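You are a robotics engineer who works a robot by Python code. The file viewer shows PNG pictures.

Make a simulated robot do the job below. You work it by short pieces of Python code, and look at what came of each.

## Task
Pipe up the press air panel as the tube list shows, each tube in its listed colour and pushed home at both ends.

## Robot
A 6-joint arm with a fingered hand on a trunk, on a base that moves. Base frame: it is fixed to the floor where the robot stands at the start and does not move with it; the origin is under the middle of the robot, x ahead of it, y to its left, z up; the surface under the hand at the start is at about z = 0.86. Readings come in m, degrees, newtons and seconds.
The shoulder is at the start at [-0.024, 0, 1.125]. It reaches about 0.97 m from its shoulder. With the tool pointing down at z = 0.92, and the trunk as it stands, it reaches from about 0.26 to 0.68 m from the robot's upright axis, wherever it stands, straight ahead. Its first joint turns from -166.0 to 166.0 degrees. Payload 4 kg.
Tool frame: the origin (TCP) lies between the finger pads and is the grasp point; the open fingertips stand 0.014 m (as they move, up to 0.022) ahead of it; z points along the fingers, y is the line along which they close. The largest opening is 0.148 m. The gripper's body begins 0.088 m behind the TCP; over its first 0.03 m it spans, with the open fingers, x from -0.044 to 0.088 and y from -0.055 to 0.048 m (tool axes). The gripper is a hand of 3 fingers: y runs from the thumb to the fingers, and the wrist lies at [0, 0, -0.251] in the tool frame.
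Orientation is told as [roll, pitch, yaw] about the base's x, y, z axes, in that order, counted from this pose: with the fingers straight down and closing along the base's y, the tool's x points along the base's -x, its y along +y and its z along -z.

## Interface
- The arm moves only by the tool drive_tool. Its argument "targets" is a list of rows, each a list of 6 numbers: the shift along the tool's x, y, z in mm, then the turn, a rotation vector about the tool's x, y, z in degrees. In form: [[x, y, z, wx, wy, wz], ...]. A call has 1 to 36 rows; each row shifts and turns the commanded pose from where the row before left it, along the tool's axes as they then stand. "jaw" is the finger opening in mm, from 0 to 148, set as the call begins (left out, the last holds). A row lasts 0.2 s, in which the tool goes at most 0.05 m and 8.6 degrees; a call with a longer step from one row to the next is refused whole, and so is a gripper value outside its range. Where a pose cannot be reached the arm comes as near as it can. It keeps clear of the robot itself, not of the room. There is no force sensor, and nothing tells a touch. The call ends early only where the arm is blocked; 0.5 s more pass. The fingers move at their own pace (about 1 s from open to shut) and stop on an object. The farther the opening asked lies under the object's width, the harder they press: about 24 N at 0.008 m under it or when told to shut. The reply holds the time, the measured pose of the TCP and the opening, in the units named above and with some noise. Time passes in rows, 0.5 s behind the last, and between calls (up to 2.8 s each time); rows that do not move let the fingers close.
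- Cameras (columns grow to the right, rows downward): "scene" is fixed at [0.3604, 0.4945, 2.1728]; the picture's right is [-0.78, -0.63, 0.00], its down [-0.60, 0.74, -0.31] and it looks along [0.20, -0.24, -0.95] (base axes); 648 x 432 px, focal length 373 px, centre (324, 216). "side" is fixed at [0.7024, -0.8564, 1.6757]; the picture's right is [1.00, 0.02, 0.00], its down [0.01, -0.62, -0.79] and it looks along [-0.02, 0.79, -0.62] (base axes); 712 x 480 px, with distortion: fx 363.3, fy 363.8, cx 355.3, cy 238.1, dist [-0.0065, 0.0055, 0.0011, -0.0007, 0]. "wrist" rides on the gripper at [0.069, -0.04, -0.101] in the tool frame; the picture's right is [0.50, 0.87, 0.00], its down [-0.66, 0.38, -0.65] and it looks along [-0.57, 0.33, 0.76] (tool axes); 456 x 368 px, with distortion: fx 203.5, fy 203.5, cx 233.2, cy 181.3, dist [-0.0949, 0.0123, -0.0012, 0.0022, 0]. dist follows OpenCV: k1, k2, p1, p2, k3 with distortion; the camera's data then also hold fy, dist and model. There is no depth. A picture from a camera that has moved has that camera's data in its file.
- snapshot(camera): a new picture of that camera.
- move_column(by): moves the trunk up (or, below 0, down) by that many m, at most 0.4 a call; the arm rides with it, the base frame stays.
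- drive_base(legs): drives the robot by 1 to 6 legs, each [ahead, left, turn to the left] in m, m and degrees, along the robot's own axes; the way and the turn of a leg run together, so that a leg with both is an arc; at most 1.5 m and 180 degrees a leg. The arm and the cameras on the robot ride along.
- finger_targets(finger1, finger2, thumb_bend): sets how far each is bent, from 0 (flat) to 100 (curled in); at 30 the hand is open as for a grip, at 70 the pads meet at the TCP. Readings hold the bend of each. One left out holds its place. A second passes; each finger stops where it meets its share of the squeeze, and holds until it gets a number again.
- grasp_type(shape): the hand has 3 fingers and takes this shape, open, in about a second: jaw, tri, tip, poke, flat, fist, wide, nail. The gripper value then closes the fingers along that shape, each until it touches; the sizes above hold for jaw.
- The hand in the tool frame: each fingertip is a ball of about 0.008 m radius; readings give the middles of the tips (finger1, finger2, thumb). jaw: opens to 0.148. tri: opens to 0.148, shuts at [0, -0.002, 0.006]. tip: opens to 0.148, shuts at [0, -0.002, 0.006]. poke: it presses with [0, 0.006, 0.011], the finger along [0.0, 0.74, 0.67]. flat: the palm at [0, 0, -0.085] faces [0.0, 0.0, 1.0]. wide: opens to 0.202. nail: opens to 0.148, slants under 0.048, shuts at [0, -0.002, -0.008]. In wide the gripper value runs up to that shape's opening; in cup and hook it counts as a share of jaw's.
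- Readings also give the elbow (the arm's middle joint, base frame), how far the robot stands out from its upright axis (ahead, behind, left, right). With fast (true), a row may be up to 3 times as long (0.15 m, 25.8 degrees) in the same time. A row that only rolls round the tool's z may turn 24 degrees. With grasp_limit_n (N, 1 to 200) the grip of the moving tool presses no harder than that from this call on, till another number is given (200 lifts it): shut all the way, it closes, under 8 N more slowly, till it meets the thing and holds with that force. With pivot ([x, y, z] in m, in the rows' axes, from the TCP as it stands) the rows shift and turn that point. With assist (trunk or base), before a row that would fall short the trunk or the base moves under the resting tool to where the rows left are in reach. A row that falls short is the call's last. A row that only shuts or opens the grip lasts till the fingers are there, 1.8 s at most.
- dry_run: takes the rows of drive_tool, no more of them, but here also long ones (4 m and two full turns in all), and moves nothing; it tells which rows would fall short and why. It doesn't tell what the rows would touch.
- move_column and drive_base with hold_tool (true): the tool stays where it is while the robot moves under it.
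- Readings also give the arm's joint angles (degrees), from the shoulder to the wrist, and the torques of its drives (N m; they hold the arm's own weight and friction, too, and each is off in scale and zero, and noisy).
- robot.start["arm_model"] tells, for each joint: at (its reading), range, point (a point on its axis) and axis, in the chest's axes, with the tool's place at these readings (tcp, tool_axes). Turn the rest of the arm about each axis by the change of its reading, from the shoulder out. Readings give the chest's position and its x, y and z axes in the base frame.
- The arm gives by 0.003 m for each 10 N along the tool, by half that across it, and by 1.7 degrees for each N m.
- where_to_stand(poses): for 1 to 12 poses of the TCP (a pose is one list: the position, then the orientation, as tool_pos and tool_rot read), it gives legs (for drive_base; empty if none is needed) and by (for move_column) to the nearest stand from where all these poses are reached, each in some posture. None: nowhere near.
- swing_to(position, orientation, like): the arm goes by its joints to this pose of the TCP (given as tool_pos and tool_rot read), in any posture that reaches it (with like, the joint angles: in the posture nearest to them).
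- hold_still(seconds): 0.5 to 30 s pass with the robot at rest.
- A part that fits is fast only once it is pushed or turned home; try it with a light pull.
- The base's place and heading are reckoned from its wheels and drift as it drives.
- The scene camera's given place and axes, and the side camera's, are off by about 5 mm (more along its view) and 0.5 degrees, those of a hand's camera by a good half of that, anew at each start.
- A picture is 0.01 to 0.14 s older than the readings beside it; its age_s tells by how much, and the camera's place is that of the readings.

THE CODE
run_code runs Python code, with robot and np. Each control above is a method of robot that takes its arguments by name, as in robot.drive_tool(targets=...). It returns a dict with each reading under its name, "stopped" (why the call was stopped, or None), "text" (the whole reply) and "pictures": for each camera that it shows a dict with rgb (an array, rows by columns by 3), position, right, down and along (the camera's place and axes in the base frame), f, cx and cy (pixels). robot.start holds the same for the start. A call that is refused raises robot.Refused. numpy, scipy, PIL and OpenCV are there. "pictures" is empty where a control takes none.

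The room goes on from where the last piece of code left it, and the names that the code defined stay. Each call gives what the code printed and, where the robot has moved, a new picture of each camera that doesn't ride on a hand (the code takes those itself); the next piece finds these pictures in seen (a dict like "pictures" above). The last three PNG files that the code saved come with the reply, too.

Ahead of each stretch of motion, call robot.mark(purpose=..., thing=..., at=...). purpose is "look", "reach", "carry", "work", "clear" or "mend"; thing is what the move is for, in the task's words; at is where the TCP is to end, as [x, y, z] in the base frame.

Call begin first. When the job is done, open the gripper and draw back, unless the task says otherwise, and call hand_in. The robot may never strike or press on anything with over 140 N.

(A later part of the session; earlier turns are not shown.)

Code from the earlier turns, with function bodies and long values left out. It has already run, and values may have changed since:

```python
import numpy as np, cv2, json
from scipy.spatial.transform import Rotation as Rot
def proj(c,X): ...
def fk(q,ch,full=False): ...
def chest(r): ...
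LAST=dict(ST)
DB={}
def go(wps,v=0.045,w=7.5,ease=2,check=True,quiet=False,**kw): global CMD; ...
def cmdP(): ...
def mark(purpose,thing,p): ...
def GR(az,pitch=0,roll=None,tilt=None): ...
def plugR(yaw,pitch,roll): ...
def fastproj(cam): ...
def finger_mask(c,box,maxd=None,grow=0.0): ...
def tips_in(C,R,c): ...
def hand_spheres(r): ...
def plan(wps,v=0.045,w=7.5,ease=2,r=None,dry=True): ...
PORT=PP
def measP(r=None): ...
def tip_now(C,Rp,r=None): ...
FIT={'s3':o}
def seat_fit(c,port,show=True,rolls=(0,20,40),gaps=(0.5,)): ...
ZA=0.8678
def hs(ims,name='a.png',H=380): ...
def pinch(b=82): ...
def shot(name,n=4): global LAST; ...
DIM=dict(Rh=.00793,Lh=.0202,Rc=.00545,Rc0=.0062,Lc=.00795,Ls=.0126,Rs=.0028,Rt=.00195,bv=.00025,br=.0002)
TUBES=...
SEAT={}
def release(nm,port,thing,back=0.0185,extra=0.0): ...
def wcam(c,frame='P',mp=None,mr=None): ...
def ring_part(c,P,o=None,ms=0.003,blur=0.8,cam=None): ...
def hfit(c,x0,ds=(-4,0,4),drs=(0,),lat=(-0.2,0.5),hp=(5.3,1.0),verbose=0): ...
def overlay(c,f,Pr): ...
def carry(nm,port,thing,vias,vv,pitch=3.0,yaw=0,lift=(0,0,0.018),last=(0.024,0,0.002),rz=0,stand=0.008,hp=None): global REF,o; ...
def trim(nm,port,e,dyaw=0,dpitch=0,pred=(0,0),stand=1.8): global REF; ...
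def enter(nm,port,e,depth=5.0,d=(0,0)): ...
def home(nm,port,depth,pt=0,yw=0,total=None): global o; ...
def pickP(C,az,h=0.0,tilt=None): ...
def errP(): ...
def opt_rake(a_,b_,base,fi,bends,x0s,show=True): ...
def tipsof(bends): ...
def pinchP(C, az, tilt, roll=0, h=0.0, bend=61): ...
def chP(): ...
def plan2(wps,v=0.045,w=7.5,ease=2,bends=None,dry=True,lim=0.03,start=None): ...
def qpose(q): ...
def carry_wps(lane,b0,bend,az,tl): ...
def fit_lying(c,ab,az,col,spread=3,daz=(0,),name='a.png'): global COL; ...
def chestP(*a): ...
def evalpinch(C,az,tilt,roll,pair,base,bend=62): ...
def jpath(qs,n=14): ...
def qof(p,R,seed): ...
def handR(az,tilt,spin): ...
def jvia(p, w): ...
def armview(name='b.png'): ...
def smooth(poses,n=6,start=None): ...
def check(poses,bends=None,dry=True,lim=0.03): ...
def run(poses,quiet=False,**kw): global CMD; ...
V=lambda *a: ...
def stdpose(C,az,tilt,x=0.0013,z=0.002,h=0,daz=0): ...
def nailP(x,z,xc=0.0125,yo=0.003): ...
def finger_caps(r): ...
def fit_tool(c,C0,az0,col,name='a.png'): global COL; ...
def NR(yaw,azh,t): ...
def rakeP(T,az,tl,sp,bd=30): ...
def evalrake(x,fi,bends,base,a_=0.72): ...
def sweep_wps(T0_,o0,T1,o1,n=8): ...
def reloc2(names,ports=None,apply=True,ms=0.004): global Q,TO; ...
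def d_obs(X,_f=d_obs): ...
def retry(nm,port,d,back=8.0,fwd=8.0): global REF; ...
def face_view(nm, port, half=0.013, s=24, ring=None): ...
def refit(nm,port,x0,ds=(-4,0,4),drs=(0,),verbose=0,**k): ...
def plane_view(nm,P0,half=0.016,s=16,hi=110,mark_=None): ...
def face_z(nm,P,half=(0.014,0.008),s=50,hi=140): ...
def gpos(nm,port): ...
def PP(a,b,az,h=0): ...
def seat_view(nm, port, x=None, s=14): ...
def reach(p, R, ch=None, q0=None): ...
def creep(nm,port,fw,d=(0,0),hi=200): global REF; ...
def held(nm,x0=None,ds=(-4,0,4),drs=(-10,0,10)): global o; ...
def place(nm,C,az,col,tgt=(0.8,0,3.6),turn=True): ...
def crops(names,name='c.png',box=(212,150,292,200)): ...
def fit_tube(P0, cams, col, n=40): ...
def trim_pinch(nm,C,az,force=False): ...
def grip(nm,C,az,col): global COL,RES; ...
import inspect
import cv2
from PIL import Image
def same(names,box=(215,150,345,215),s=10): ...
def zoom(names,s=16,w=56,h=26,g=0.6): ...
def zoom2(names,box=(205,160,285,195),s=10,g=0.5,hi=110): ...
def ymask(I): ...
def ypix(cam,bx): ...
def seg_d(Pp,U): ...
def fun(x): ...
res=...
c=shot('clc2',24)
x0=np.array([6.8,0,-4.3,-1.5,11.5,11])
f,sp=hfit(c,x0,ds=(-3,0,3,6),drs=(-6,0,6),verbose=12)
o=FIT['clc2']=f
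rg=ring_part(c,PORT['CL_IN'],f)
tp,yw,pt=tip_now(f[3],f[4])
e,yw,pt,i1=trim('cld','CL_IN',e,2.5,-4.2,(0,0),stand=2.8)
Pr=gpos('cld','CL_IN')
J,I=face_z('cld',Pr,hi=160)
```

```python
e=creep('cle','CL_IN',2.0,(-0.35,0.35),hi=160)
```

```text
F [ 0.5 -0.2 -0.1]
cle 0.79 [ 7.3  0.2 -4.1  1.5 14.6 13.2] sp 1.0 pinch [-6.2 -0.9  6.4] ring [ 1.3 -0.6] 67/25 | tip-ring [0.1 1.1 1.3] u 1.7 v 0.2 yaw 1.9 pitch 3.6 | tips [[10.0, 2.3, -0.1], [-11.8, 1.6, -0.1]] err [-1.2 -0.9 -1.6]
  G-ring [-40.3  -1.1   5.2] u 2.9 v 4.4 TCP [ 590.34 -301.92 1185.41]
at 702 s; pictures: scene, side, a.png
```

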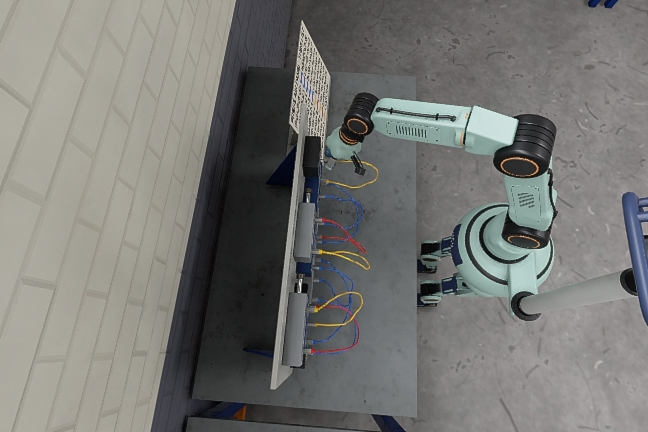

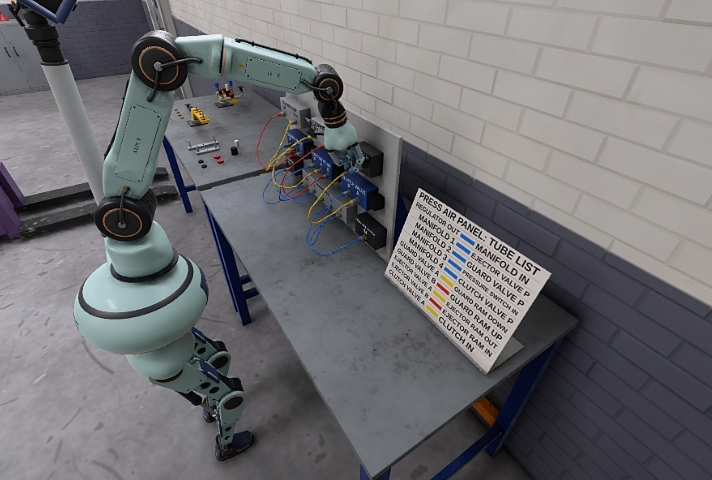

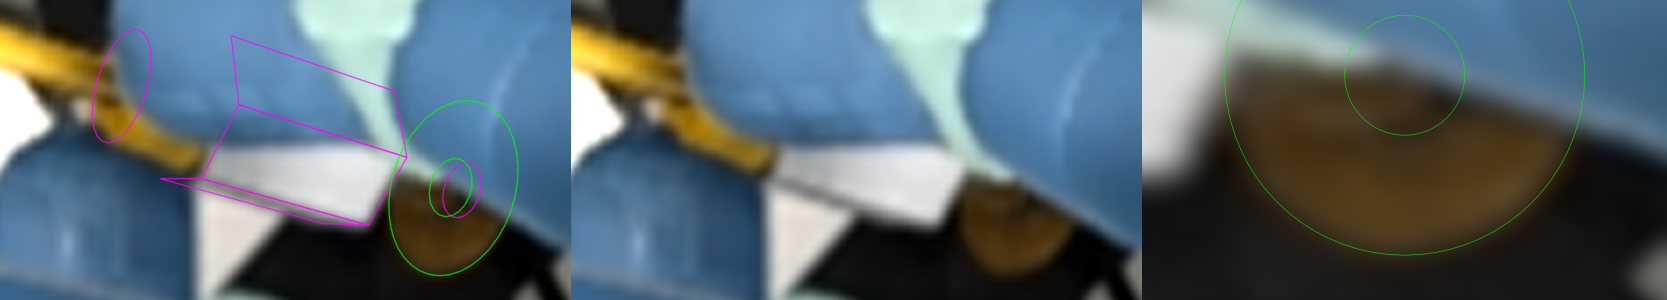

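```python
c=shot('cle2',40);rg=ring_part(c,PORT['CL_IN'],o);print(rg['x'])
J1,I1=face_z('cle2',rg['P'],hi=85);J0,I0=face_z('cld',ring_part(DB['cld'],PORT['CL_IN'],FIT['cld'])['P'],hi=85)
J2=np.clip(255*I1/85,0,255).astype(np.uint8);J3=np.clip(255*I0/85,0,255).astype(np.uint8)
Image.fromarray(np.vstack([np.hstack([J0,J1]),np.hstack([J3,J2])])).resize((1700,972)).save('a.png')
```

```text
[ 1.3041 -0.6709]
at 702 s; pictures: a.png
```

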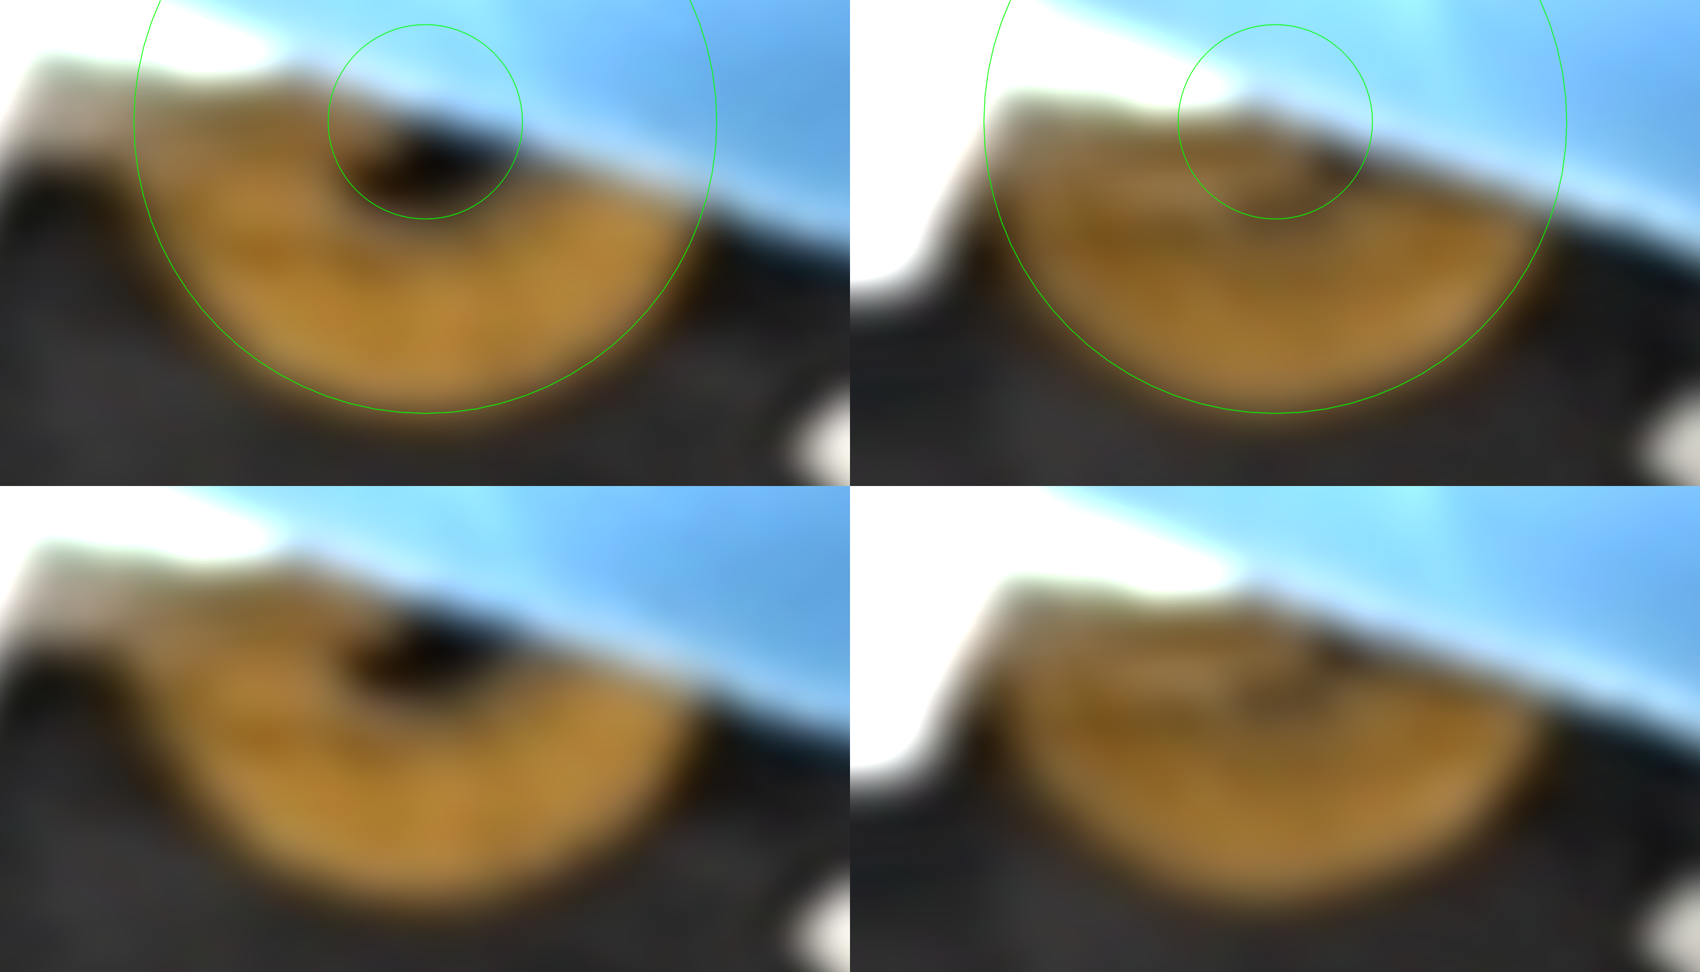

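```python
e,yw,pt,i1=enter('clf','CL_IN',e,depth=4.5,d=(-0.2,-0.2));print('w',(e[1]+e[2])/1.414+1.27*e[0])
zoom2(['cle','clf'],box=(215,160,300,200),s=9,hi=160)
```

```text
F [ 3.7 -0.1  0. ]
clf 0.79 [ 5.8  0.  -4.3  0.6 13.8 12. ] sp 1.2 pinch [-6.3 -0.5  5.9] ring [ 0.9 -0. ] 77/23 | tip-ring [2.8 1.1 0.9] u 1.4 v -0.2 yaw 1.4 pitch 3.2 | tips [[10.2, -0.4, -0.3], [-11.2, 1.3, 0.2]] err [-2.6 -0.7 -1. ]
w 4.950507862806484
at 703 s; pictures: scene, side, a.png
```

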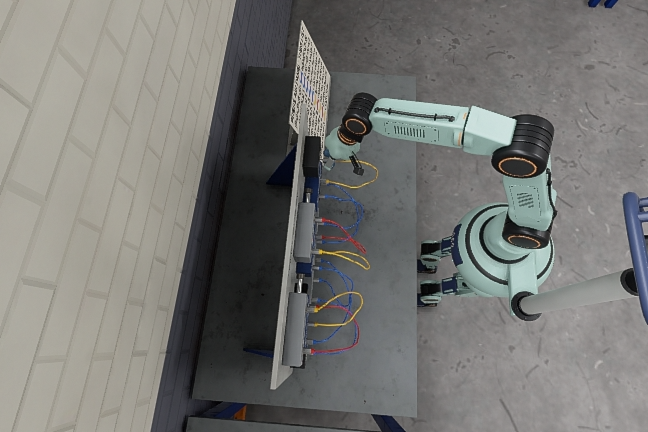

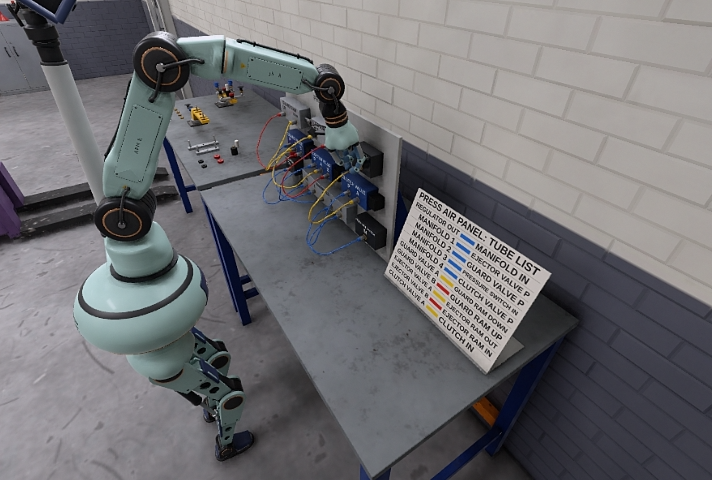

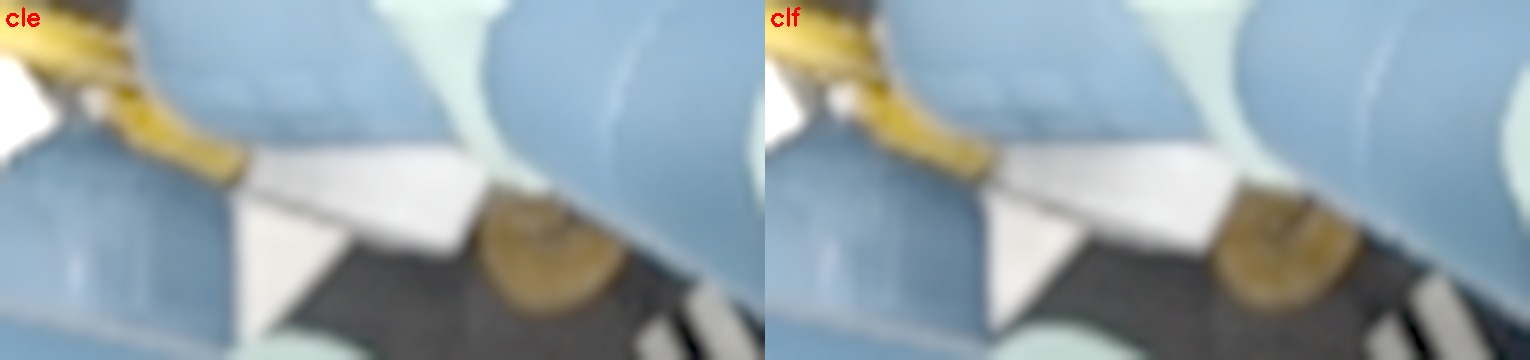

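```python
d=home('clg','CL_IN',e[0],pt=1.5,total=0.0235);print(d)
```

```text
F [15.9 -1.1 -0.5] lean 3.0
clg fit 0.79 [-2.  -0.4 -6.1 -2.1  6.6  8.8] pinch [-6.   0.1  5.5] ring [-0.2 -0.7] | tip-port [13.1  0.  -0.7] yaw -1.3 pitch -1.1 tips [[10.8, -6.4, -1.5], [-10.9, -6.2, -2.2]] err [-7.7 -0.6 -0.3]
13.127903711188216
at 705 s; pictures: scene, side, a.png
```

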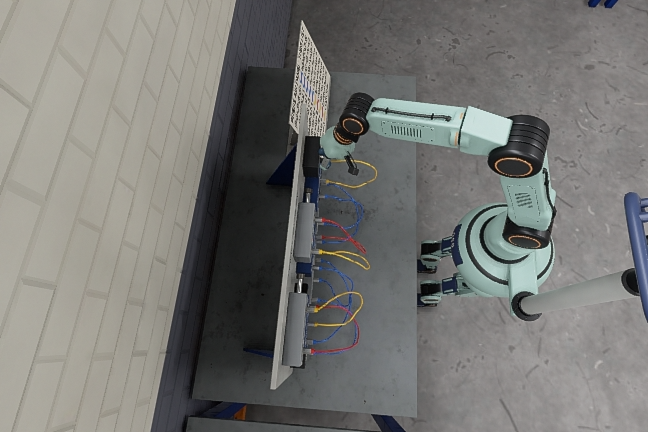

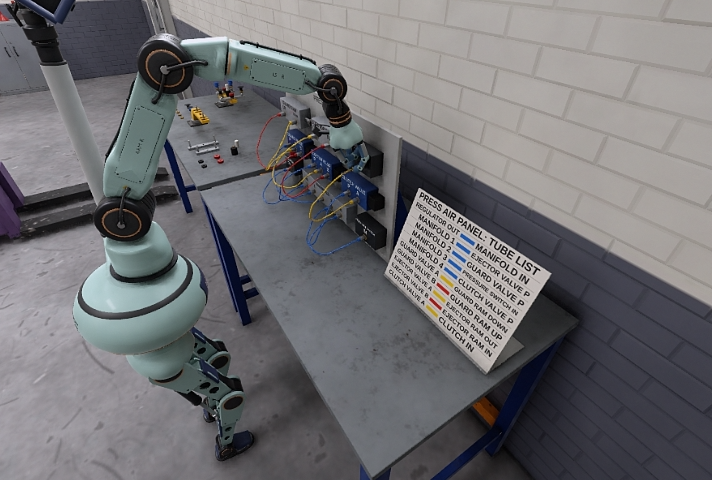

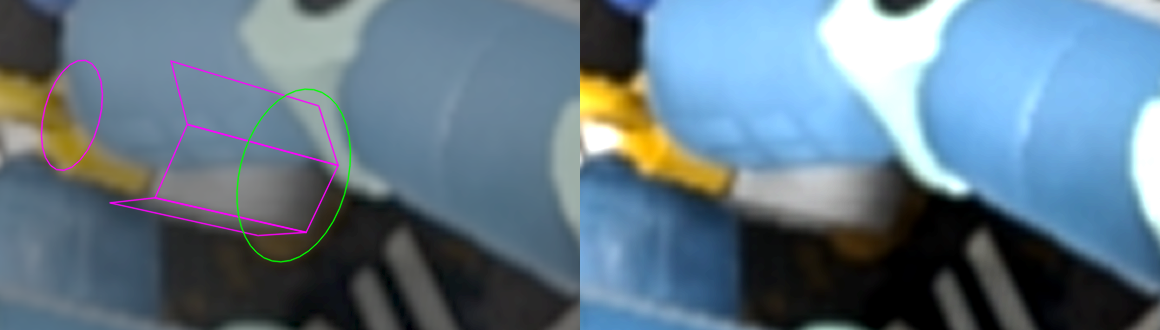

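```python
print(release('clh','CL_IN','yellow tube 10 at CLUTCH IN',back=0.0198,extra=0.0))
```

```text
F [-4.  -1.2 -0.1]
clh fit 0.90 [ 8.5  0.2 -3.8 -3.5  5.8 10. ] pinch [-6.9 -0.6  5.1] ring [-0.2 -5.3] | tip-port [12.1 -0.  -1.1] yaw -2.7 pitch -1.9 tips [[10.4, 2.8, 0.4], [-10.4, 3.6, 0.7]] err [ 0.3 -0.5 -1.4]
CL_IN seat: cost 0.65 gap 1.7 mm ring [1.7 0. ] roll,yaw,pitch [10.4 -1.1 -0.3]
True
at 707 s; pictures: scene, side, a.png
```

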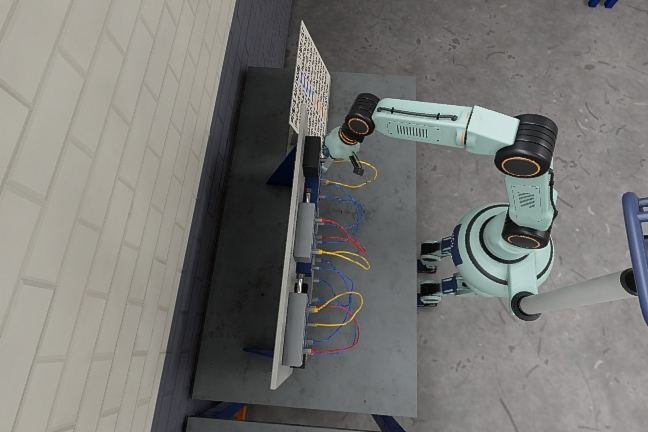

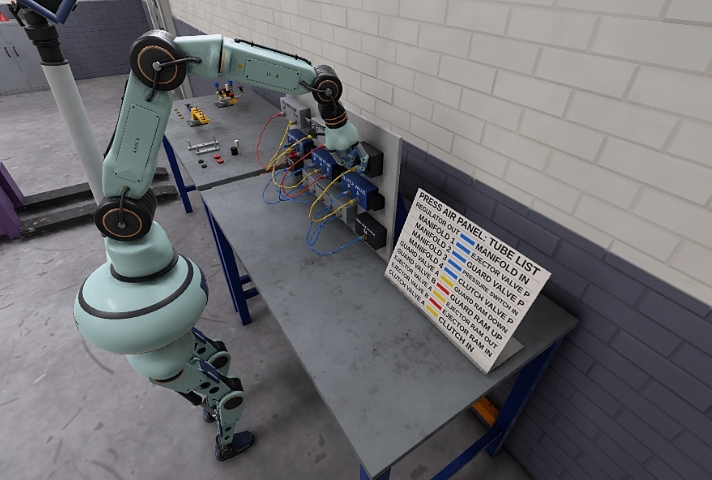

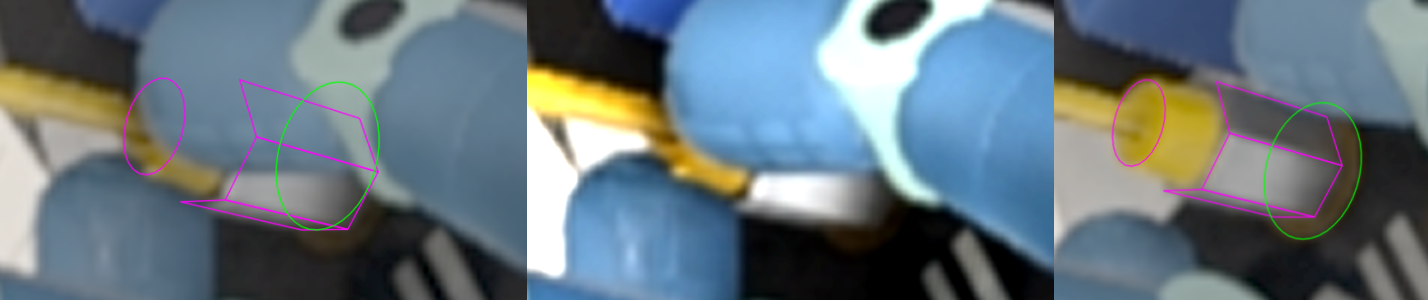

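```python
c=shot('clhs2',40)
for g in (0,1.5,3):
    x,im=seat_fit(c,'CL_IN',rolls=(10,),gaps=(g,))
def sv(nm,port,x=None,s=14,hi=None,g=0.5):
    cw=wcam(DB[nm]);x=SEAT[port] if x is None else x;Pc=PORT[port]+[0,x[0]*1e-3,x[1]*1e-3]
    d=cw['position']-Pc;w=np.cross([1,0,0],d);w/=np.linalg.norm(w);cot=np.hypot(d[1],d[2])/-d[0]
    A,Bq=np.meshgrid(np.arange(-36,14,1/s)*1e-3,np.arange(-13,13,1/s)*1e-3)
    X=Pc+A.reshape(-1,1)*V(1,0,0)+Bq.reshape(-1,1)*w*np.sign(w[2]);uv=fastproj(cw)(X).astype(np.float32)
    I=cv2.remap(cw['rgb'].astype(np.float32),uv[:,0].reshape(A.shape),uv[:,1].reshape(A.shape),cv2.INTER_LANCZOS4)
    I=np.ascontiguousarray(np.clip(255*(np.clip(I,0,255)/(hi or np.percentile(I,90)))**g,0,255).astype(np.uint8))
    for k in (-20,-15,0,5,10):cv2.line(I,((k+36)*s,0),((k+36)*s,I.shape[0]),(255,0,255),1)
    cv2.putText(I,'%s %s %.1f tan %.2f'%(nm,port,x[2],cot),(5,25),0,0.7,(255,0,0),2);return I
L=[('clg','CL_IN'),('clh','CL_IN'),('clhs2','CL_IN'),('eois','ER_OUT'),('cvns2','CV_A'),('gags','GV_A'),('gdgs','GR_DN'),('gufs','GR_UP')]
out=[sv(*l) for l in L]
Image.fromarray(np.vstack([np.hstack(out[i:i+2]) for i in range(0,8,2)])).save('a.png')
```

```text
CL_IN seat: cost 0.62 gap 1.7 mm ring [ 1.6 -0. ] roll,yaw,pitch [ 9.7 -1.1 -0.3]
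CL_IN seat: cost 0.63 gap 1.0 mm ring [ 1.5 -0.3] roll,yaw,pitch [12.2  0.   0.8]
CL_IN seat: cost 0.61 gap 1.2 mm ring [ 1.6 -0.3] roll,yaw,pitch [10.3 -0.3  0.3]
at 707 s; pictures: a.png
```

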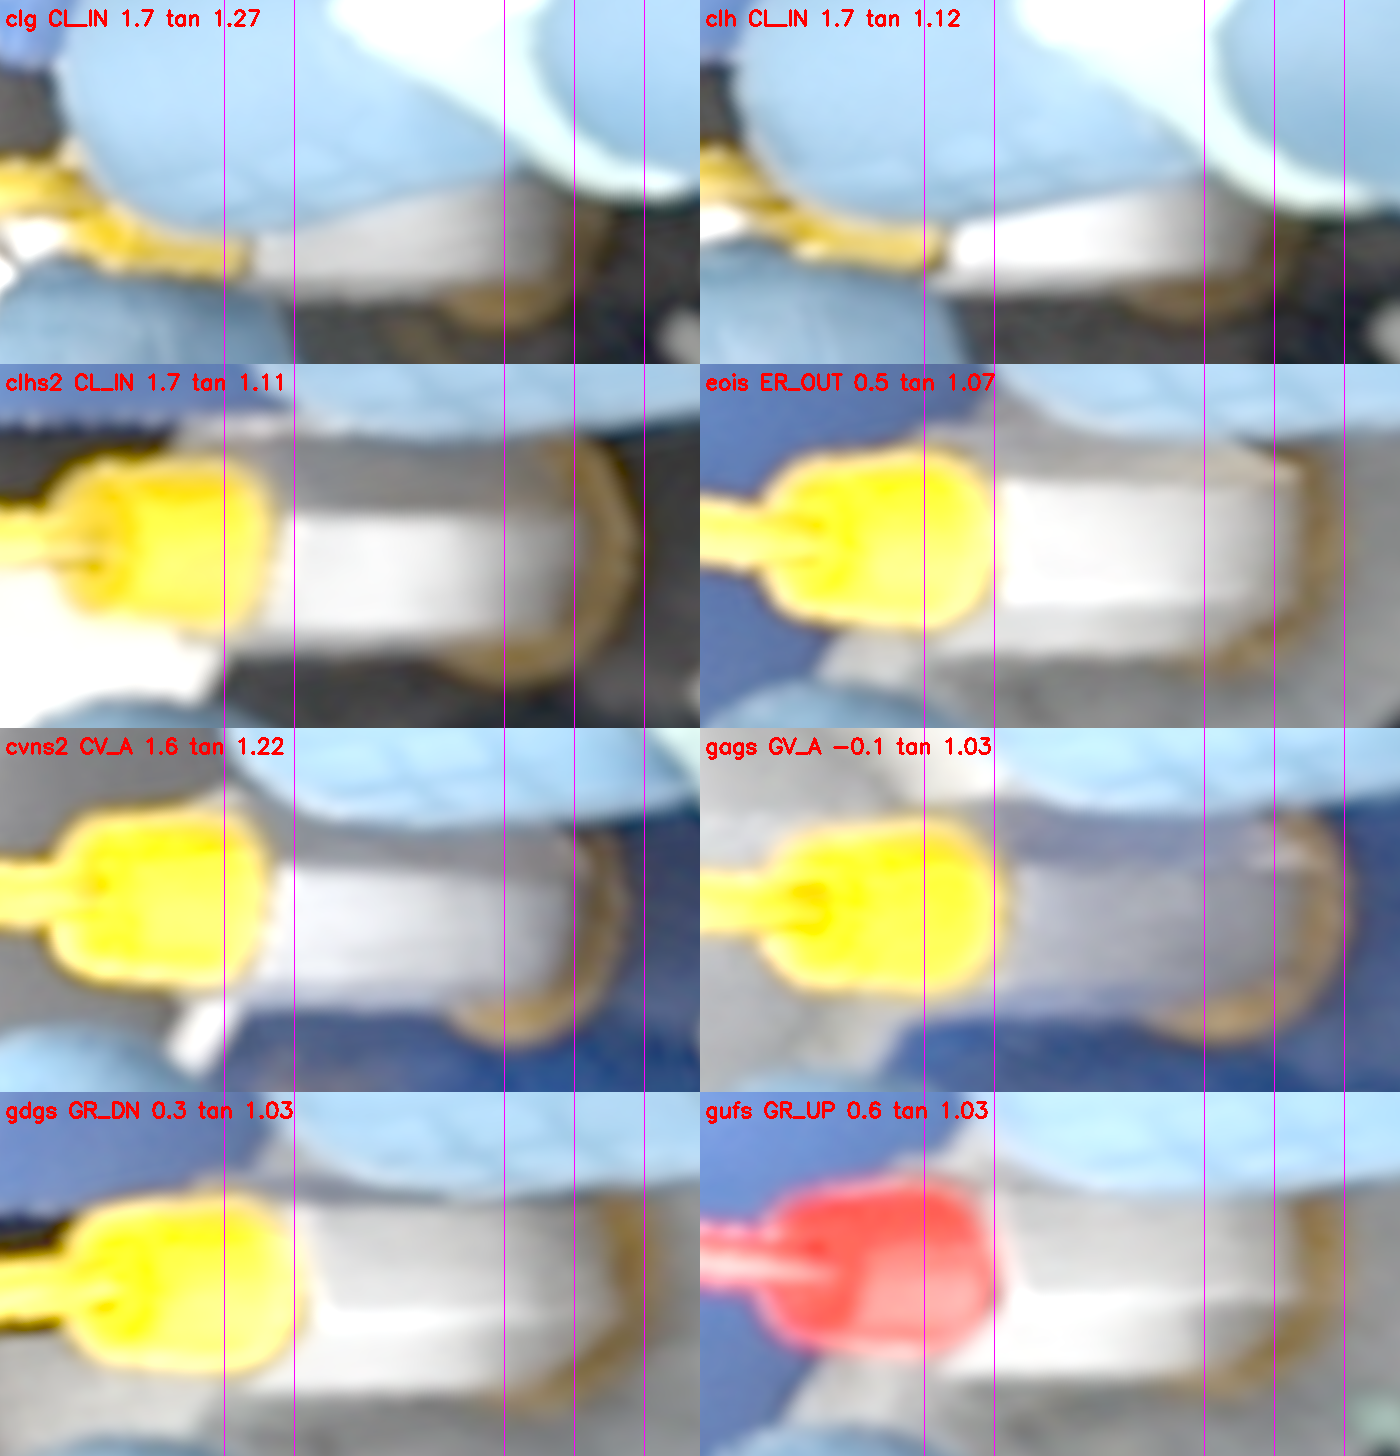

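```python
import time
# time at which each port was seated
own={}
for k,c in DB.items():
    try:r=c['r']
    except Exception:continue
    if 'tool_pos' not in r:continue
    pm,Rm=measP(r)
    for q,Pq in PORT.items():
        if np.linalg.norm(pm-(Pq-V(0.033,0,-0.003)))<0.009 and r['bend'][0]<64 and k.endswith(('s','s2')):own.setdefault(q,[]).append((k,r['time']))
for q,l in own.items():
    for k,tm in l[-1:]:
        cw=wcam(DB[k]);d=cw['position']-PORT[q];print(q,k,'t %.0f'%tm,'tan %.2f'%(np.hypot(d[1],d[2])/-d[0]),'dist %.1f'%(np.linalg.norm(d)*1e3),'gap',None if SEAT.get(q) is None else round(SEAT[q][2],1),'ring',None if SEAT.get(q) is None else np.round(SEAT[q][:2],1),'base',np.round(DB[k]['r']['robot x, y, heading'],3))
Image.fromarray(cv2.resize(DB['clhs2']['rgb'].astype(np.uint8),None,fx=3,fy=3,interpolation=cv2.INTER_CUBIC)).save('a.png')
```

```text
M4 m4ls t 446 tan 1.08 dist 153.3 gap 0.3 ring [-0.  -0.6] base [ 0.14  -0.055 31.9  ]
CV_P cpes2 t 464 tan 1.03 dist 154.7 gap 1.4 ring [-0.8 -0.1] base [ 0.14  -0.055 31.9  ]
GV_A gags t 486 tan 1.04 dist 157.8 gap -0.1 ring [0.3 0.4] base [ 0.14  -0.055 31.9  ]
GV_B gbgs t 517 tan 1.05 dist 154.1 gap 0.4 ring [-0.1  0. ] base [ 0.14  -0.055 31.9  ]
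GR_DN gdgs t 535 tan 1.03 dist 153.5 gap 0.3 ring [0.9 0.1] base [ 0.14  -0.055 31.9  ]
GR_UP gufs t 557 tan 1.03 dist 154.0 gap 0.6 ring [0.  0.5] base [ 0.14  -0.055 31.9  ]
EV_A eags t 589 tan 1.00 dist 156.0 gap 0.3 ring [-0.6 -0. ] base [ 0.14  -0.055 31.9  ]
EV_B ebfs t 624 tan 1.00 dist 153.8 gap 1.1 ring [-0.4 -0.9] base [ 0.14  -0.055 31.9  ]
ER_OUT eois t 643 tan 1.07 dist 153.9 gap 0.5 ring [-0.4  0.5] base [ 0.14  -0.055 31.9  ]
ER_IN eiks t 663 tan 0.95 dist 153.0 gap 1.3 ring [-1.4 -1.1] base [ 0.14  -0.055 31.9  ]
CV_A cvns2 t 689 tan 1.22 dist 152.7 gap 1.6 ring [-0.1 -0.4] base [ 0.14  -0.055 31.9  ]
CL_IN clhs2 t 707 tan 1.12 dist 156.2 gap 1.7 ring [1.7 0. ] base [ 0.14  -0.055 31.9  ]
at 707 s; pictures: a.png
```

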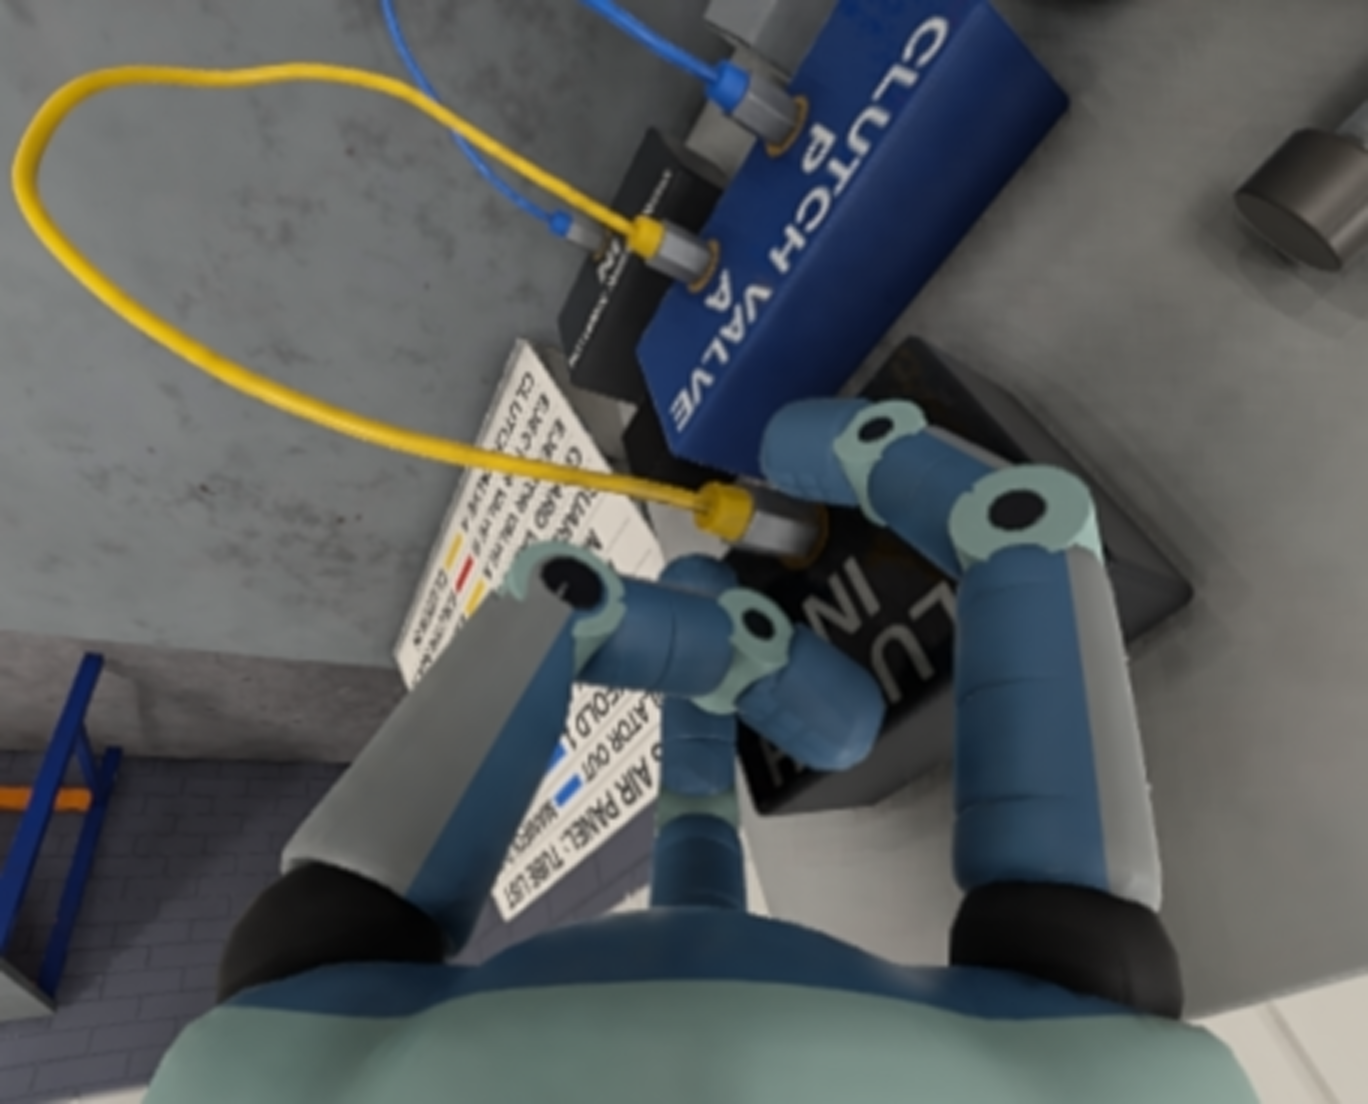

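```python
T0={q:l[0][1] for q,l in own.items()}
print([q for q in PORT if q not in T0])
for q in PORT:
    if q not in T0:T0[q]=430
cand={}
for k,c in DB.items():
    try:r=c['r'];tm=r['time'];cw=wcam(c)
    except Exception:continue
    if tm<400:continue
    for q,Pq in PORT.items():
        if tm<T0[q] or q not in SEAT:continue
        d=cw['position']-Pq;dist=np.linalg.norm(d)
        if dist>0.30 or (Pq-cw['position'])@cw['along']<0.6*dist:continue
        uv=proj(cw,np.array([Pq,Pq-[0.03,0,0]]))
        if uv[:,0].min()<22 or uv[:,0].max()>434 or uv[:,1].min()<22 or uv[:,1].max()>200:continue
        lo=np.floor(uv.min(0)).astype(int)-6;hi=np.ceil(uv.max(0)).astype(int)+6
        fm=finger_mask(cw,(lo[0],lo[1],*(hi-lo)),None)
        if fm.mean()>0.3:continue
        cand.setdefault(q,[]).append((k,tm,dist,np.hypot(d[1],d[2])/-d[0],cw['position']))
MV={};t0=time.time()
for q,l in cand.items():
    sel=[]
    for it in sorted(l,key=lambda t:-t[1]):
        if all(np.linalg.norm(it[4]-s[4])>0.015 for s in sel):sel.append(it)
    print(q,[(s[0],round(s[2],2),round(s[3],1)) for s in sel]);cand[q]=sel
```

```text
['REG', 'M_IN', 'M1', 'M2', 'M3', 'PS', 'GV_P', 'EV_P']
M3 [('ebfs', np.float64(0.25), np.float64(2.0)), ('eags', np.float64(0.27), np.float64(2.2)), ('m4ls', np.float64(0.14), np.float64(0.8)), ('m4a', np.float64(0.15), np.float64(0.7))]
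M4 [('ebfs', np.float64(0.28), np.float64(2.3)), ('cpes', np.float64(0.23), np.float64(1.9)), ('m4ls', np.float64(0.15), np.float64(1.1))]
PS [('cvns', np.float64(0.26), np.float64(2.5)), ('cve', np.float64(0.26), np.float64(2.1)), ('cpes', np.float64(0.29), np.float64(2.4))]
CV_P [('clhs', np.float64(0.24), np.float64(2.0)), ('clc', np.float64(0.24), np.float64(1.7)), ('cvns', np.float64(0.13), np.float64(0.9)), ('cve', np.float64(0.14), np.float64(0.8)), ('eiks', np.float64(0.3), np.float64(2.5)), ('cpes', np.float64(0.15), np.float64(1.0))]
M_IN [('gbgs', np.float64(0.25), np.float64(2.2)), ('gags', np.float64(0.28), np.float64(2.3))]
GV_P [('gufs', np.float64(0.25), np.float64(2.1)), ('gda', np.float64(0.24), np.float64(1.7)), ('gbe', np.float64(0.14), np.float64(0.9)), ('gags', np.float64(0.14), np.float64(0.8))]
GV_A [('gufs', np.float64(0.27), np.float64(2.3)), ('gdgs', np.float64(0.24), np.float64(2.0)), ('gda', np.float64(0.24), np.float64(1.7)), ('gbgs', np.float64(0.14), np.float64(0.8)), ('gags', np.float64(0.16), np.float64(1.0))]
M1 [('eags', np.float64(0.24), np.float64(1.9)), ('gbgs', np.float64(0.29), np.float64(2.5))]
GV_B [('gufs', np.float64(0.3), np.float64(2.6)), ('gdgs', np.float64(0.25), np.float64(2.1)), ('gda', np.float64(0.26), np.float64(1.9)), ('gbgs', np.float64(0.15), np.float64(1.1))]
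GR_DN [('gdgs', np.float64(0.15), np.float64(1.0))]
GR_UP [('gufs', np.float64(0.15), np.float64(1.0))]
M2 [('ebfs', np.float64(0.23), np.float64(1.9)), ('eags', np.float64(0.25), np.float64(2.0))]
EV_P [('eois', np.float64(0.24), np.float64(2.0)), ('eof', np.float64(0.24), np.float64(2.4)), ('eoa', np.float64(0.24), np.float64(1.8)), ('ebd', np.float64(0.14), np.float64(0.8)), ('eags', np.float64(0.14), np.float64(0.8))]
EV_A [('eiks', np.float64(0.23), np.float64(1.8)), ('eois', np.float64(0.25), np.float64(2.2)), ('eof', np.float64(0.26), np.float64(2.6)), ('eoa', np.float64(0.26), np.float64(1.9)), ('ebfs', np.float64(0.14), np.float64(0.8)), ('eags', np.float64(0.16), np.float64(1.0))]
EV_B [('eiks', np.float64(0.24), np.float64(1.9)), ('eois', np.float64(0.27), np.float64(2.4)), ('eof', np.float64(0.28), np.float64(2.8)), ('eoa', np.float64(0.28), np.float64(2.1)), ('ebfs', np.float64(0.15), np.float64(1.0))]
ER_OUT [('eiks', np.float64(0.14), np.float64(0.8)), ('eois', np.float64(0.15), np.float64(1.1))]
ER_IN [('eiks', np.float64(0.15), np.float64(0.9))]
CV_A [('clhs', np.float64(0.24), np.float64(2.1)), ('clc', np.float64(0.25), np.float64(1.8)), ('cvns', np.float64(0.15), np.float64(1.2))]
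CL_IN [('clhs', np.float64(0.16), np.float64(1.1))]
at 707 s; pictures: none, as the robot has not moved
```

```python
t0=time.time()
for q in ['CV_A','CV_P','EV_B','EV_A','GV_A','GV_B','EV_P','GV_P','PS','M4','M3','ER_OUT']:
    if time.time()-t0>200:print('cut at',q);break
    res_=[]
    for k,tm,dist,tn,pos in cand[q]:
        try:
            x,_=seat_fit(DB[k],q,show=False,rolls=(SEAT[q][3],),gaps=(1.0,));res_.append((k,round(float(tn),1),round(float(x[2]),1)))
        except Exception as ex:pass
    MV[q]=res_;print(q,res_,'mean %.2f'%np.mean([r_[2] for r_ in res_]),'%.0fs'%(time.time()-t0))
```

```text
CV_A [('clhs', 2.1, 2.2), ('clc', 1.8, 1.2), ('cvns', 1.2, 1.5)] mean 1.63 2s
CV_P [('clhs', 2.0, 1.3), ('clc', 1.7, 0.9), ('cvns', 0.9, 0.9), ('cve', 0.8, 0.9), ('eiks', 2.5, 2.3), ('cpes', 1.0, 1.5)] mean 1.30 6s
EV_B [('eiks', 1.9, 1.6), ('eois', 2.4, 0.3), ('eof', 2.8, -0.0), ('eoa', 2.1, -0.1), ('ebfs', 1.0, 1.0)] mean 0.56 9s
EV_A [('eiks', 1.8, 0.6), ('eois', 2.2, 1.0), ('eof', 2.6, 0.9), ('eoa', 1.9, 1.0), ('ebfs', 0.8, -0.1), ('eags', 1.0, 0.5)] mean 0.65 12s
GV_A [('gufs', 2.3, 0.3), ('gdgs', 2.0, 0.8), ('gda', 1.7, 0.4), ('gbgs', 0.8, -1.2), ('gags', 1.0, -0.3)] mean 0.00 14s
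GV_B [('gufs', 2.6, 1.1), ('gdgs', 2.1, 1.1), ('gda', 1.9, 0.9), ('gbgs', 1.1, 0.4)] mean 0.88 16s
EV_P [('eois', 2.0, 1.1), ('eof', 2.4, 1.5), ('eoa', 1.8, 1.0), ('ebd', 0.8, 0.4), ('eags', 0.8, 0.6)] mean 0.92 18s
GV_P [('gufs', 2.1, 1.4), ('gda', 1.7, 1.0), ('gbe', 0.9, 0.4), ('gags', 0.8, 0.8)] mean 0.90 21s
PS [('cvns', 2.5, 2.4), ('cve', 2.1, 2.2), ('cpes', 2.4, 2.5)] mean 2.37 22s
M4 [('ebfs', 2.3, 1.1), ('cpes', 1.9, 1.0), ('m4ls', 1.1, 0.4)] mean 0.83 23s
M3 [('ebfs', 2.0, 1.8), ('eags', 2.2, -0.7), ('m4ls', 0.8, 0.5), ('m4a', 0.7, 0.9)] mean 0.62 25s
ER_OUT [('eiks', 0.8, 0.7), ('eois', 1.1, 0.7)] mean 0.70 26s
at 707 s; pictures: none, as the robot has not moved
```

```python
for k,q in [('m4k','M4'),('cpd','CV_P'),('gaf','GV_A'),('gbf','GV_B'),('gdf','GR_DN'),('gue','GR_UP'),('eaf','EV_A'),('ebe','EV_B'),('eoh','ER_OUT'),('eif','ER_IN'),('eih','ER_IN'),('cvl','CV_A'),('cvm','CV_A'),('clg','CL_IN')]:
    r=DB[k]['r'];pm,Rm=measP(r);S,nf=hand_spheres(r);X=pm+S[:,:3]@Rm.T;cl=(PORT[q][0]-X[:,0]-S[:,3])*1e3;dz=(X[:,2]-PORT[q][2])*1e3
    m=(dz<48);j=np.where(m)[0][cl[m].argmin()]
    hp=np.degrees(np.arcsin((Rm@GR(0).T)[2,0]))
    print(k,q,'TCP-port',np.round((pm-PORT[q])*1e3,1),'hp %.1f'%hp,'min clear %.1f at dz %.0f (sphere %d)'%(cl[j],dz[j],j),'all %.1f dz %.0f'%(cl.min(),dz[cl.argmin()]),'plug x %.1f'%FIT[k][1][0],r['bend'])
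```

```text
m4k M4 TCP-port [-20.4  -1.5   5.8] hp -5.2 min clear 4.8 at dz 44 (sphere 6) all 1.6 dz 56 plug x -2.1 [73.0, 74.0, 100.0]
cpd CV_P TCP-port [-21.2  -0.    4. ] hp -5.1 min clear 6.2 at dz 42 (sphere 18) all 1.4 dz 52 plug x -1.4 [73.0, 73.0, 100.0]
gaf GV_A TCP-port [-21.2   0.7   5.8] hp -5.5 min clear 5.5 at dz 44 (sphere 18) all 0.3 dz 53 plug x -0.3 [73.0, 73.0, 100.0]
gbf GV_B TCP-port [-19.2  -0.2   6.2] hp -5.2 min clear 4.5 at dz 45 (sphere 18) all -1.2 dz 55 plug x -2.2 [73.0, 73.0, 100.0]
gdf GR_DN TCP-port [-19.3  -0.4   5.5] hp -4.5 min clear 4.2 at dz 44 (sphere 18) all 2.0 dz 52 plug x -2.3 [73.0, 73.0, 99.0]
gue GR_UP TCP-port [-20.1   0.5   5.6] hp -4.3 min clear 5.2 at dz 44 (sphere 18) all 0.1 dz 56 plug x -0.2 [73.0, 73.0, 100.0]
eaf EV_A TCP-port [-21.9  -1.    6.2] hp -6.9 min clear 3.1 at dz 44 (sphere 18) all 0.0 dz 52 plug x -0.1 [72.0, 73.0, 100.0]
ebe EV_B TCP-port [-19.8  -0.8   3.7] hp -5.2 min clear 4.1 at dz 42 (sphere 18) all 1.6 dz 50 plug x -2.4 [73.0, 73.0, 100.0]
eoh ER_OUT TCP-port [-21.9  -0.1   6.2] hp -5.2 min clear 6.9 at dz 45 (sphere 6) all 0.9 dz 54 plug x -0.1 [73.0, 73.0, 100.0]
eif ER_IN TCP-port [-22.4  -1.5   7.4] hp -5.3 min clear 5.4 at dz 46 (sphere 18) all 1.3 dz 56 plug x -3.8 [73.0, 74.0, 100.0]
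eih ER_IN TCP-port [-18.8  -1.6   4.5] hp -5.1 min clear 1.6 at dz 43 (sphere 18) all -1.2 dz 51 plug x -3.5 [73.0, 74.0, 100.0]
cvl CV_A TCP-port [-21.    0.6   4.5] hp -7.6 min clear 2.6 at dz 43 (sphere 6) all -1.0 dz 50 plug x -3.3 [74.0, 71.0, 99.0]
cvm CV_A TCP-port [-21.6   1.4   3.4] hp -6.9 min clear 2.9 at dz 42 (sphere 6) all -0.6 dz 54 plug x -3.4 [74.0, 71.0, 100.0]
clg CL_IN TCP-port [-20.1   1.2   5.7] hp -7.8 min clear 3.0 at dz 44 (sphere 18) all 0.4 dz 52 plug x -2.0 [73.0, 73.0, 100.0]
at 707 s; pictures: none, as the robot has not moved
```

```python
def seatC(port,x):
    Pc=PORT[port]+[0,x[0]*1e-3,x[1]*1e-3];R=plugR(0,0,0);return Pc-[DIM['Lh']+x[2]*1e-3,0,0]
x=np.array([1.6,-0.25,1.2,10.3,0,0]);Cs=seatC('CL_IN',x)
print(tips_in(Cs,np.eye(3),DB['clhs2']))
p,R=cmdP();print(Rot.from_matrix(R@GR(0).T).as_euler('ZYX',degrees=True))
print(Rot.from_matrix(pickP(V(0.4,0,ZA),0)[1]@GR(0).T).as_euler('ZYX',degrees=True))
for k in ['clb2','cvb']:
    print(k,np.round(np.array(DB[k]['r']['fingertips'])*1e3,1).tolist())
print(np.round(np.array(LAST['fingertips'])*1e3,1).tolist())
```

```text
[[  0.6  20.5   3.2]
 [  0.5 -22.    4.2]
 [  1.5   0.1  53.7]]
[ 0.4607  7.6935 -0.4024]
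[0. 0. 0.]
clb2 [[20.7, 12.6, 6.6], [-21.5, 12.0, 6.2], [0.1, 28.8, -38.3]]
cvb [[20.9, 11.9, 6.3], [-21.8, 12.9, 5.9], [-0.8, 28.1, -37.6]]
[[20.2, 12.0, 6.9], [-22.3, 11.5, 5.9], [-0.5, 27.5, -41.1]]
at 707 s; pictures: none, as the robot has not moved
```

```python
def repinch_pose(Cs,hp=-2.0,tgt=(4.0,0,2.3)):
    Rt=Rot.from_euler('Y',-hp,degrees=True).as_matrix()@GR(0);g=np.mean(LAST['fingertips'][:2],0)
    return Cs+V(*tgt)*1e-3-Rt@g,Rt
pt_,Rt=repinch_pose(Cs);err=np.mean([measP(DB[k]['r'])[0] for k in('clhs','clhs2')],0)-cmdP()[0];print(err*1e3,(pt_-err-cmdP()[0])*1e3)
wps=[(pt_-err*[0.5,1,1],Rt)];print(plan(wps,0.004,2.5,1))
mark('mend','press yellow plug at CLUTCH IN again',pt_+[0.018,0,0])
go(wps,v=0.004,w=2.5,ease=1,quiet=True)
c=shot('cli0',16);print(tips_in(Cs,np.eye(3),c));x0,_=seat_fit(c,'CL_IN',rolls=(10,),gaps=(1.2,))
pinch(85);REF=LAST;c=shot('cli',24);print(tips_in(Cs,np.eye(3),c),errP()*1e3)
zoom2(['cli0','cli'],box=(210,150,300,200),s=9,hi=160)
```

```text
[-1.791  -0.0404 -0.2095] [ 3.2696  0.8813 -2.7344]
Traceback (most recent call last):
  File "code26", line 46, in plan
    poses=path_poses(wps,v,w,ease);qs,es=sim(poses);wc_=clearance(poses,qs,r)
                                         ~~~^^^^^^^
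  File "code8", line 43, in sim
    q,e=ik(p,R,q,ch);qs.append(q);es.append(e)
        ~~^^^^^^^^^^
  File "code7", line 28, in ik
    x,Rx,pts,axs=fk(q,ch,True)
                 ~~^^^^^^^^^^^
  File "code7", line 21, in fk
    if full: return R@T0+t,R@TR0,np.array(pts),np.array(axs)
                    ~^~~
ValueError: matmul: Input operand 1 does not have enough dimensions (has 0, gufunc core with signature (n?,k),(k,m?)->(n?,m?) requires 1)
at 707 s; pictures: none, as the robot has not moved
```

```python
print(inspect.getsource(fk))
T0=np.array(robot.start['arm_model']['tcp'])
import types,dis
used=set()
def walk(co):
    for i in dis.get_instructions(co):
        if i.opname=='LOAD_GLOBAL':used.add(i.argval)
    for k in co.co_consts:
        if isinstance(k,types.CodeType):walk(k)
seen_f=set();todo=['go','plan','shot','look_in','seat_fit','pinch','tclear','force_est','mark','check','wcam','look2','tips_in','note_r']
while todo:
    n_=todo.pop()
    if n_ in seen_f or not isinstance(globals().get(n_),types.FunctionType):continue
    seen_f.add(n_);walk(globals()[n_].__code__);todo+=list(used)
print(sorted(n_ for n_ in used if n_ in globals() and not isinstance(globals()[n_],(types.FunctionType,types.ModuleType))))
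xx,RR=fk(np.array(LAST['joint angles']),chest(LAST))[:2];print(xx,LAST['tool_pos'])
```

```text
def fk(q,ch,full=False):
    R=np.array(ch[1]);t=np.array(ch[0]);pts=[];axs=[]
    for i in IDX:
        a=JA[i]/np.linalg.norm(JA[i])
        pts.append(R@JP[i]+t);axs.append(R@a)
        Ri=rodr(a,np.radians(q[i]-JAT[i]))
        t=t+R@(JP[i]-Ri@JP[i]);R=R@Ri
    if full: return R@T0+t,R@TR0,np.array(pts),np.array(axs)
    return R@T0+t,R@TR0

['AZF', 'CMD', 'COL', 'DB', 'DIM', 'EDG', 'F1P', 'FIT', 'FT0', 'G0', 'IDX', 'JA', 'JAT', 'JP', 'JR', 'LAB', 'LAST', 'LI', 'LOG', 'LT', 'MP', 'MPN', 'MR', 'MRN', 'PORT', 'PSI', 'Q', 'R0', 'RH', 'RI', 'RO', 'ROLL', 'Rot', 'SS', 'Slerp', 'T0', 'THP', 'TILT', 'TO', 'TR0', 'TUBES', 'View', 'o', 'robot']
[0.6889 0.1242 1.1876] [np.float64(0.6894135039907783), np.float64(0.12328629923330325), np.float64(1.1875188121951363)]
at 707 s; pictures: none, as the robot has not moved
```

```python
wps=[(pt_-err*[0.5,1,1]+[0,0,0.0005],Rt)];ok=plan(wps,0.004,2.5,1);print(ok)
if ok:
    mark('mend','press yellow plug at CLUTCH IN again',pt_+[0.018,0,0])
    go(wps,v=0.004,w=2.5,ease=1,quiet=True)
    c=shot('cli0',16);print(tips_in(Cs,np.eye(3),c));x0,_=seat_fit(c,'CL_IN',rolls=(10,),gaps=(1.2,))
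    pinch(85);REF=LAST;c=shot('cli',24);print(tips_in(Cs,np.eye(3),c),errP()*1e3)
    zoom2(['cli0','cli'],box=(210,150,300,200),s=9,hi=160)
```

```text
n 4 maxerr 0.0 qmin [ 16.  15.   0.  87.   8.  47. -23.] qmax [ 17.  18.   0.  92.  11.  54. -21.] dq [0. 1. 0. 2. 1. 3. 1.]
clear mm: {'finger-top': (8, 3)}
True
[[  3.5  20.5   1.7]
 [  2.7 -22.    2.3]
 [  1.9   0.3  49.6]]
CL_IN seat: cost 0.57 gap 1.0 mm ring [ 1.5 -0.1] roll,yaw,pitch [ 9.8 -0.5  0.7]
pinch [[9.8, 2.8, 1.7], [-9.8, 3.3, 0.0]] [71.0, 71.0, 100.0] dz -1.5
[[-6.6 10.2  3.2]
 [-6.8 -9.4  4.9]
 [-0.2  0.4 51.3]] [-1.3719 -0.6733 -0.6422]
at 709 s; pictures: scene, side, a.png
```

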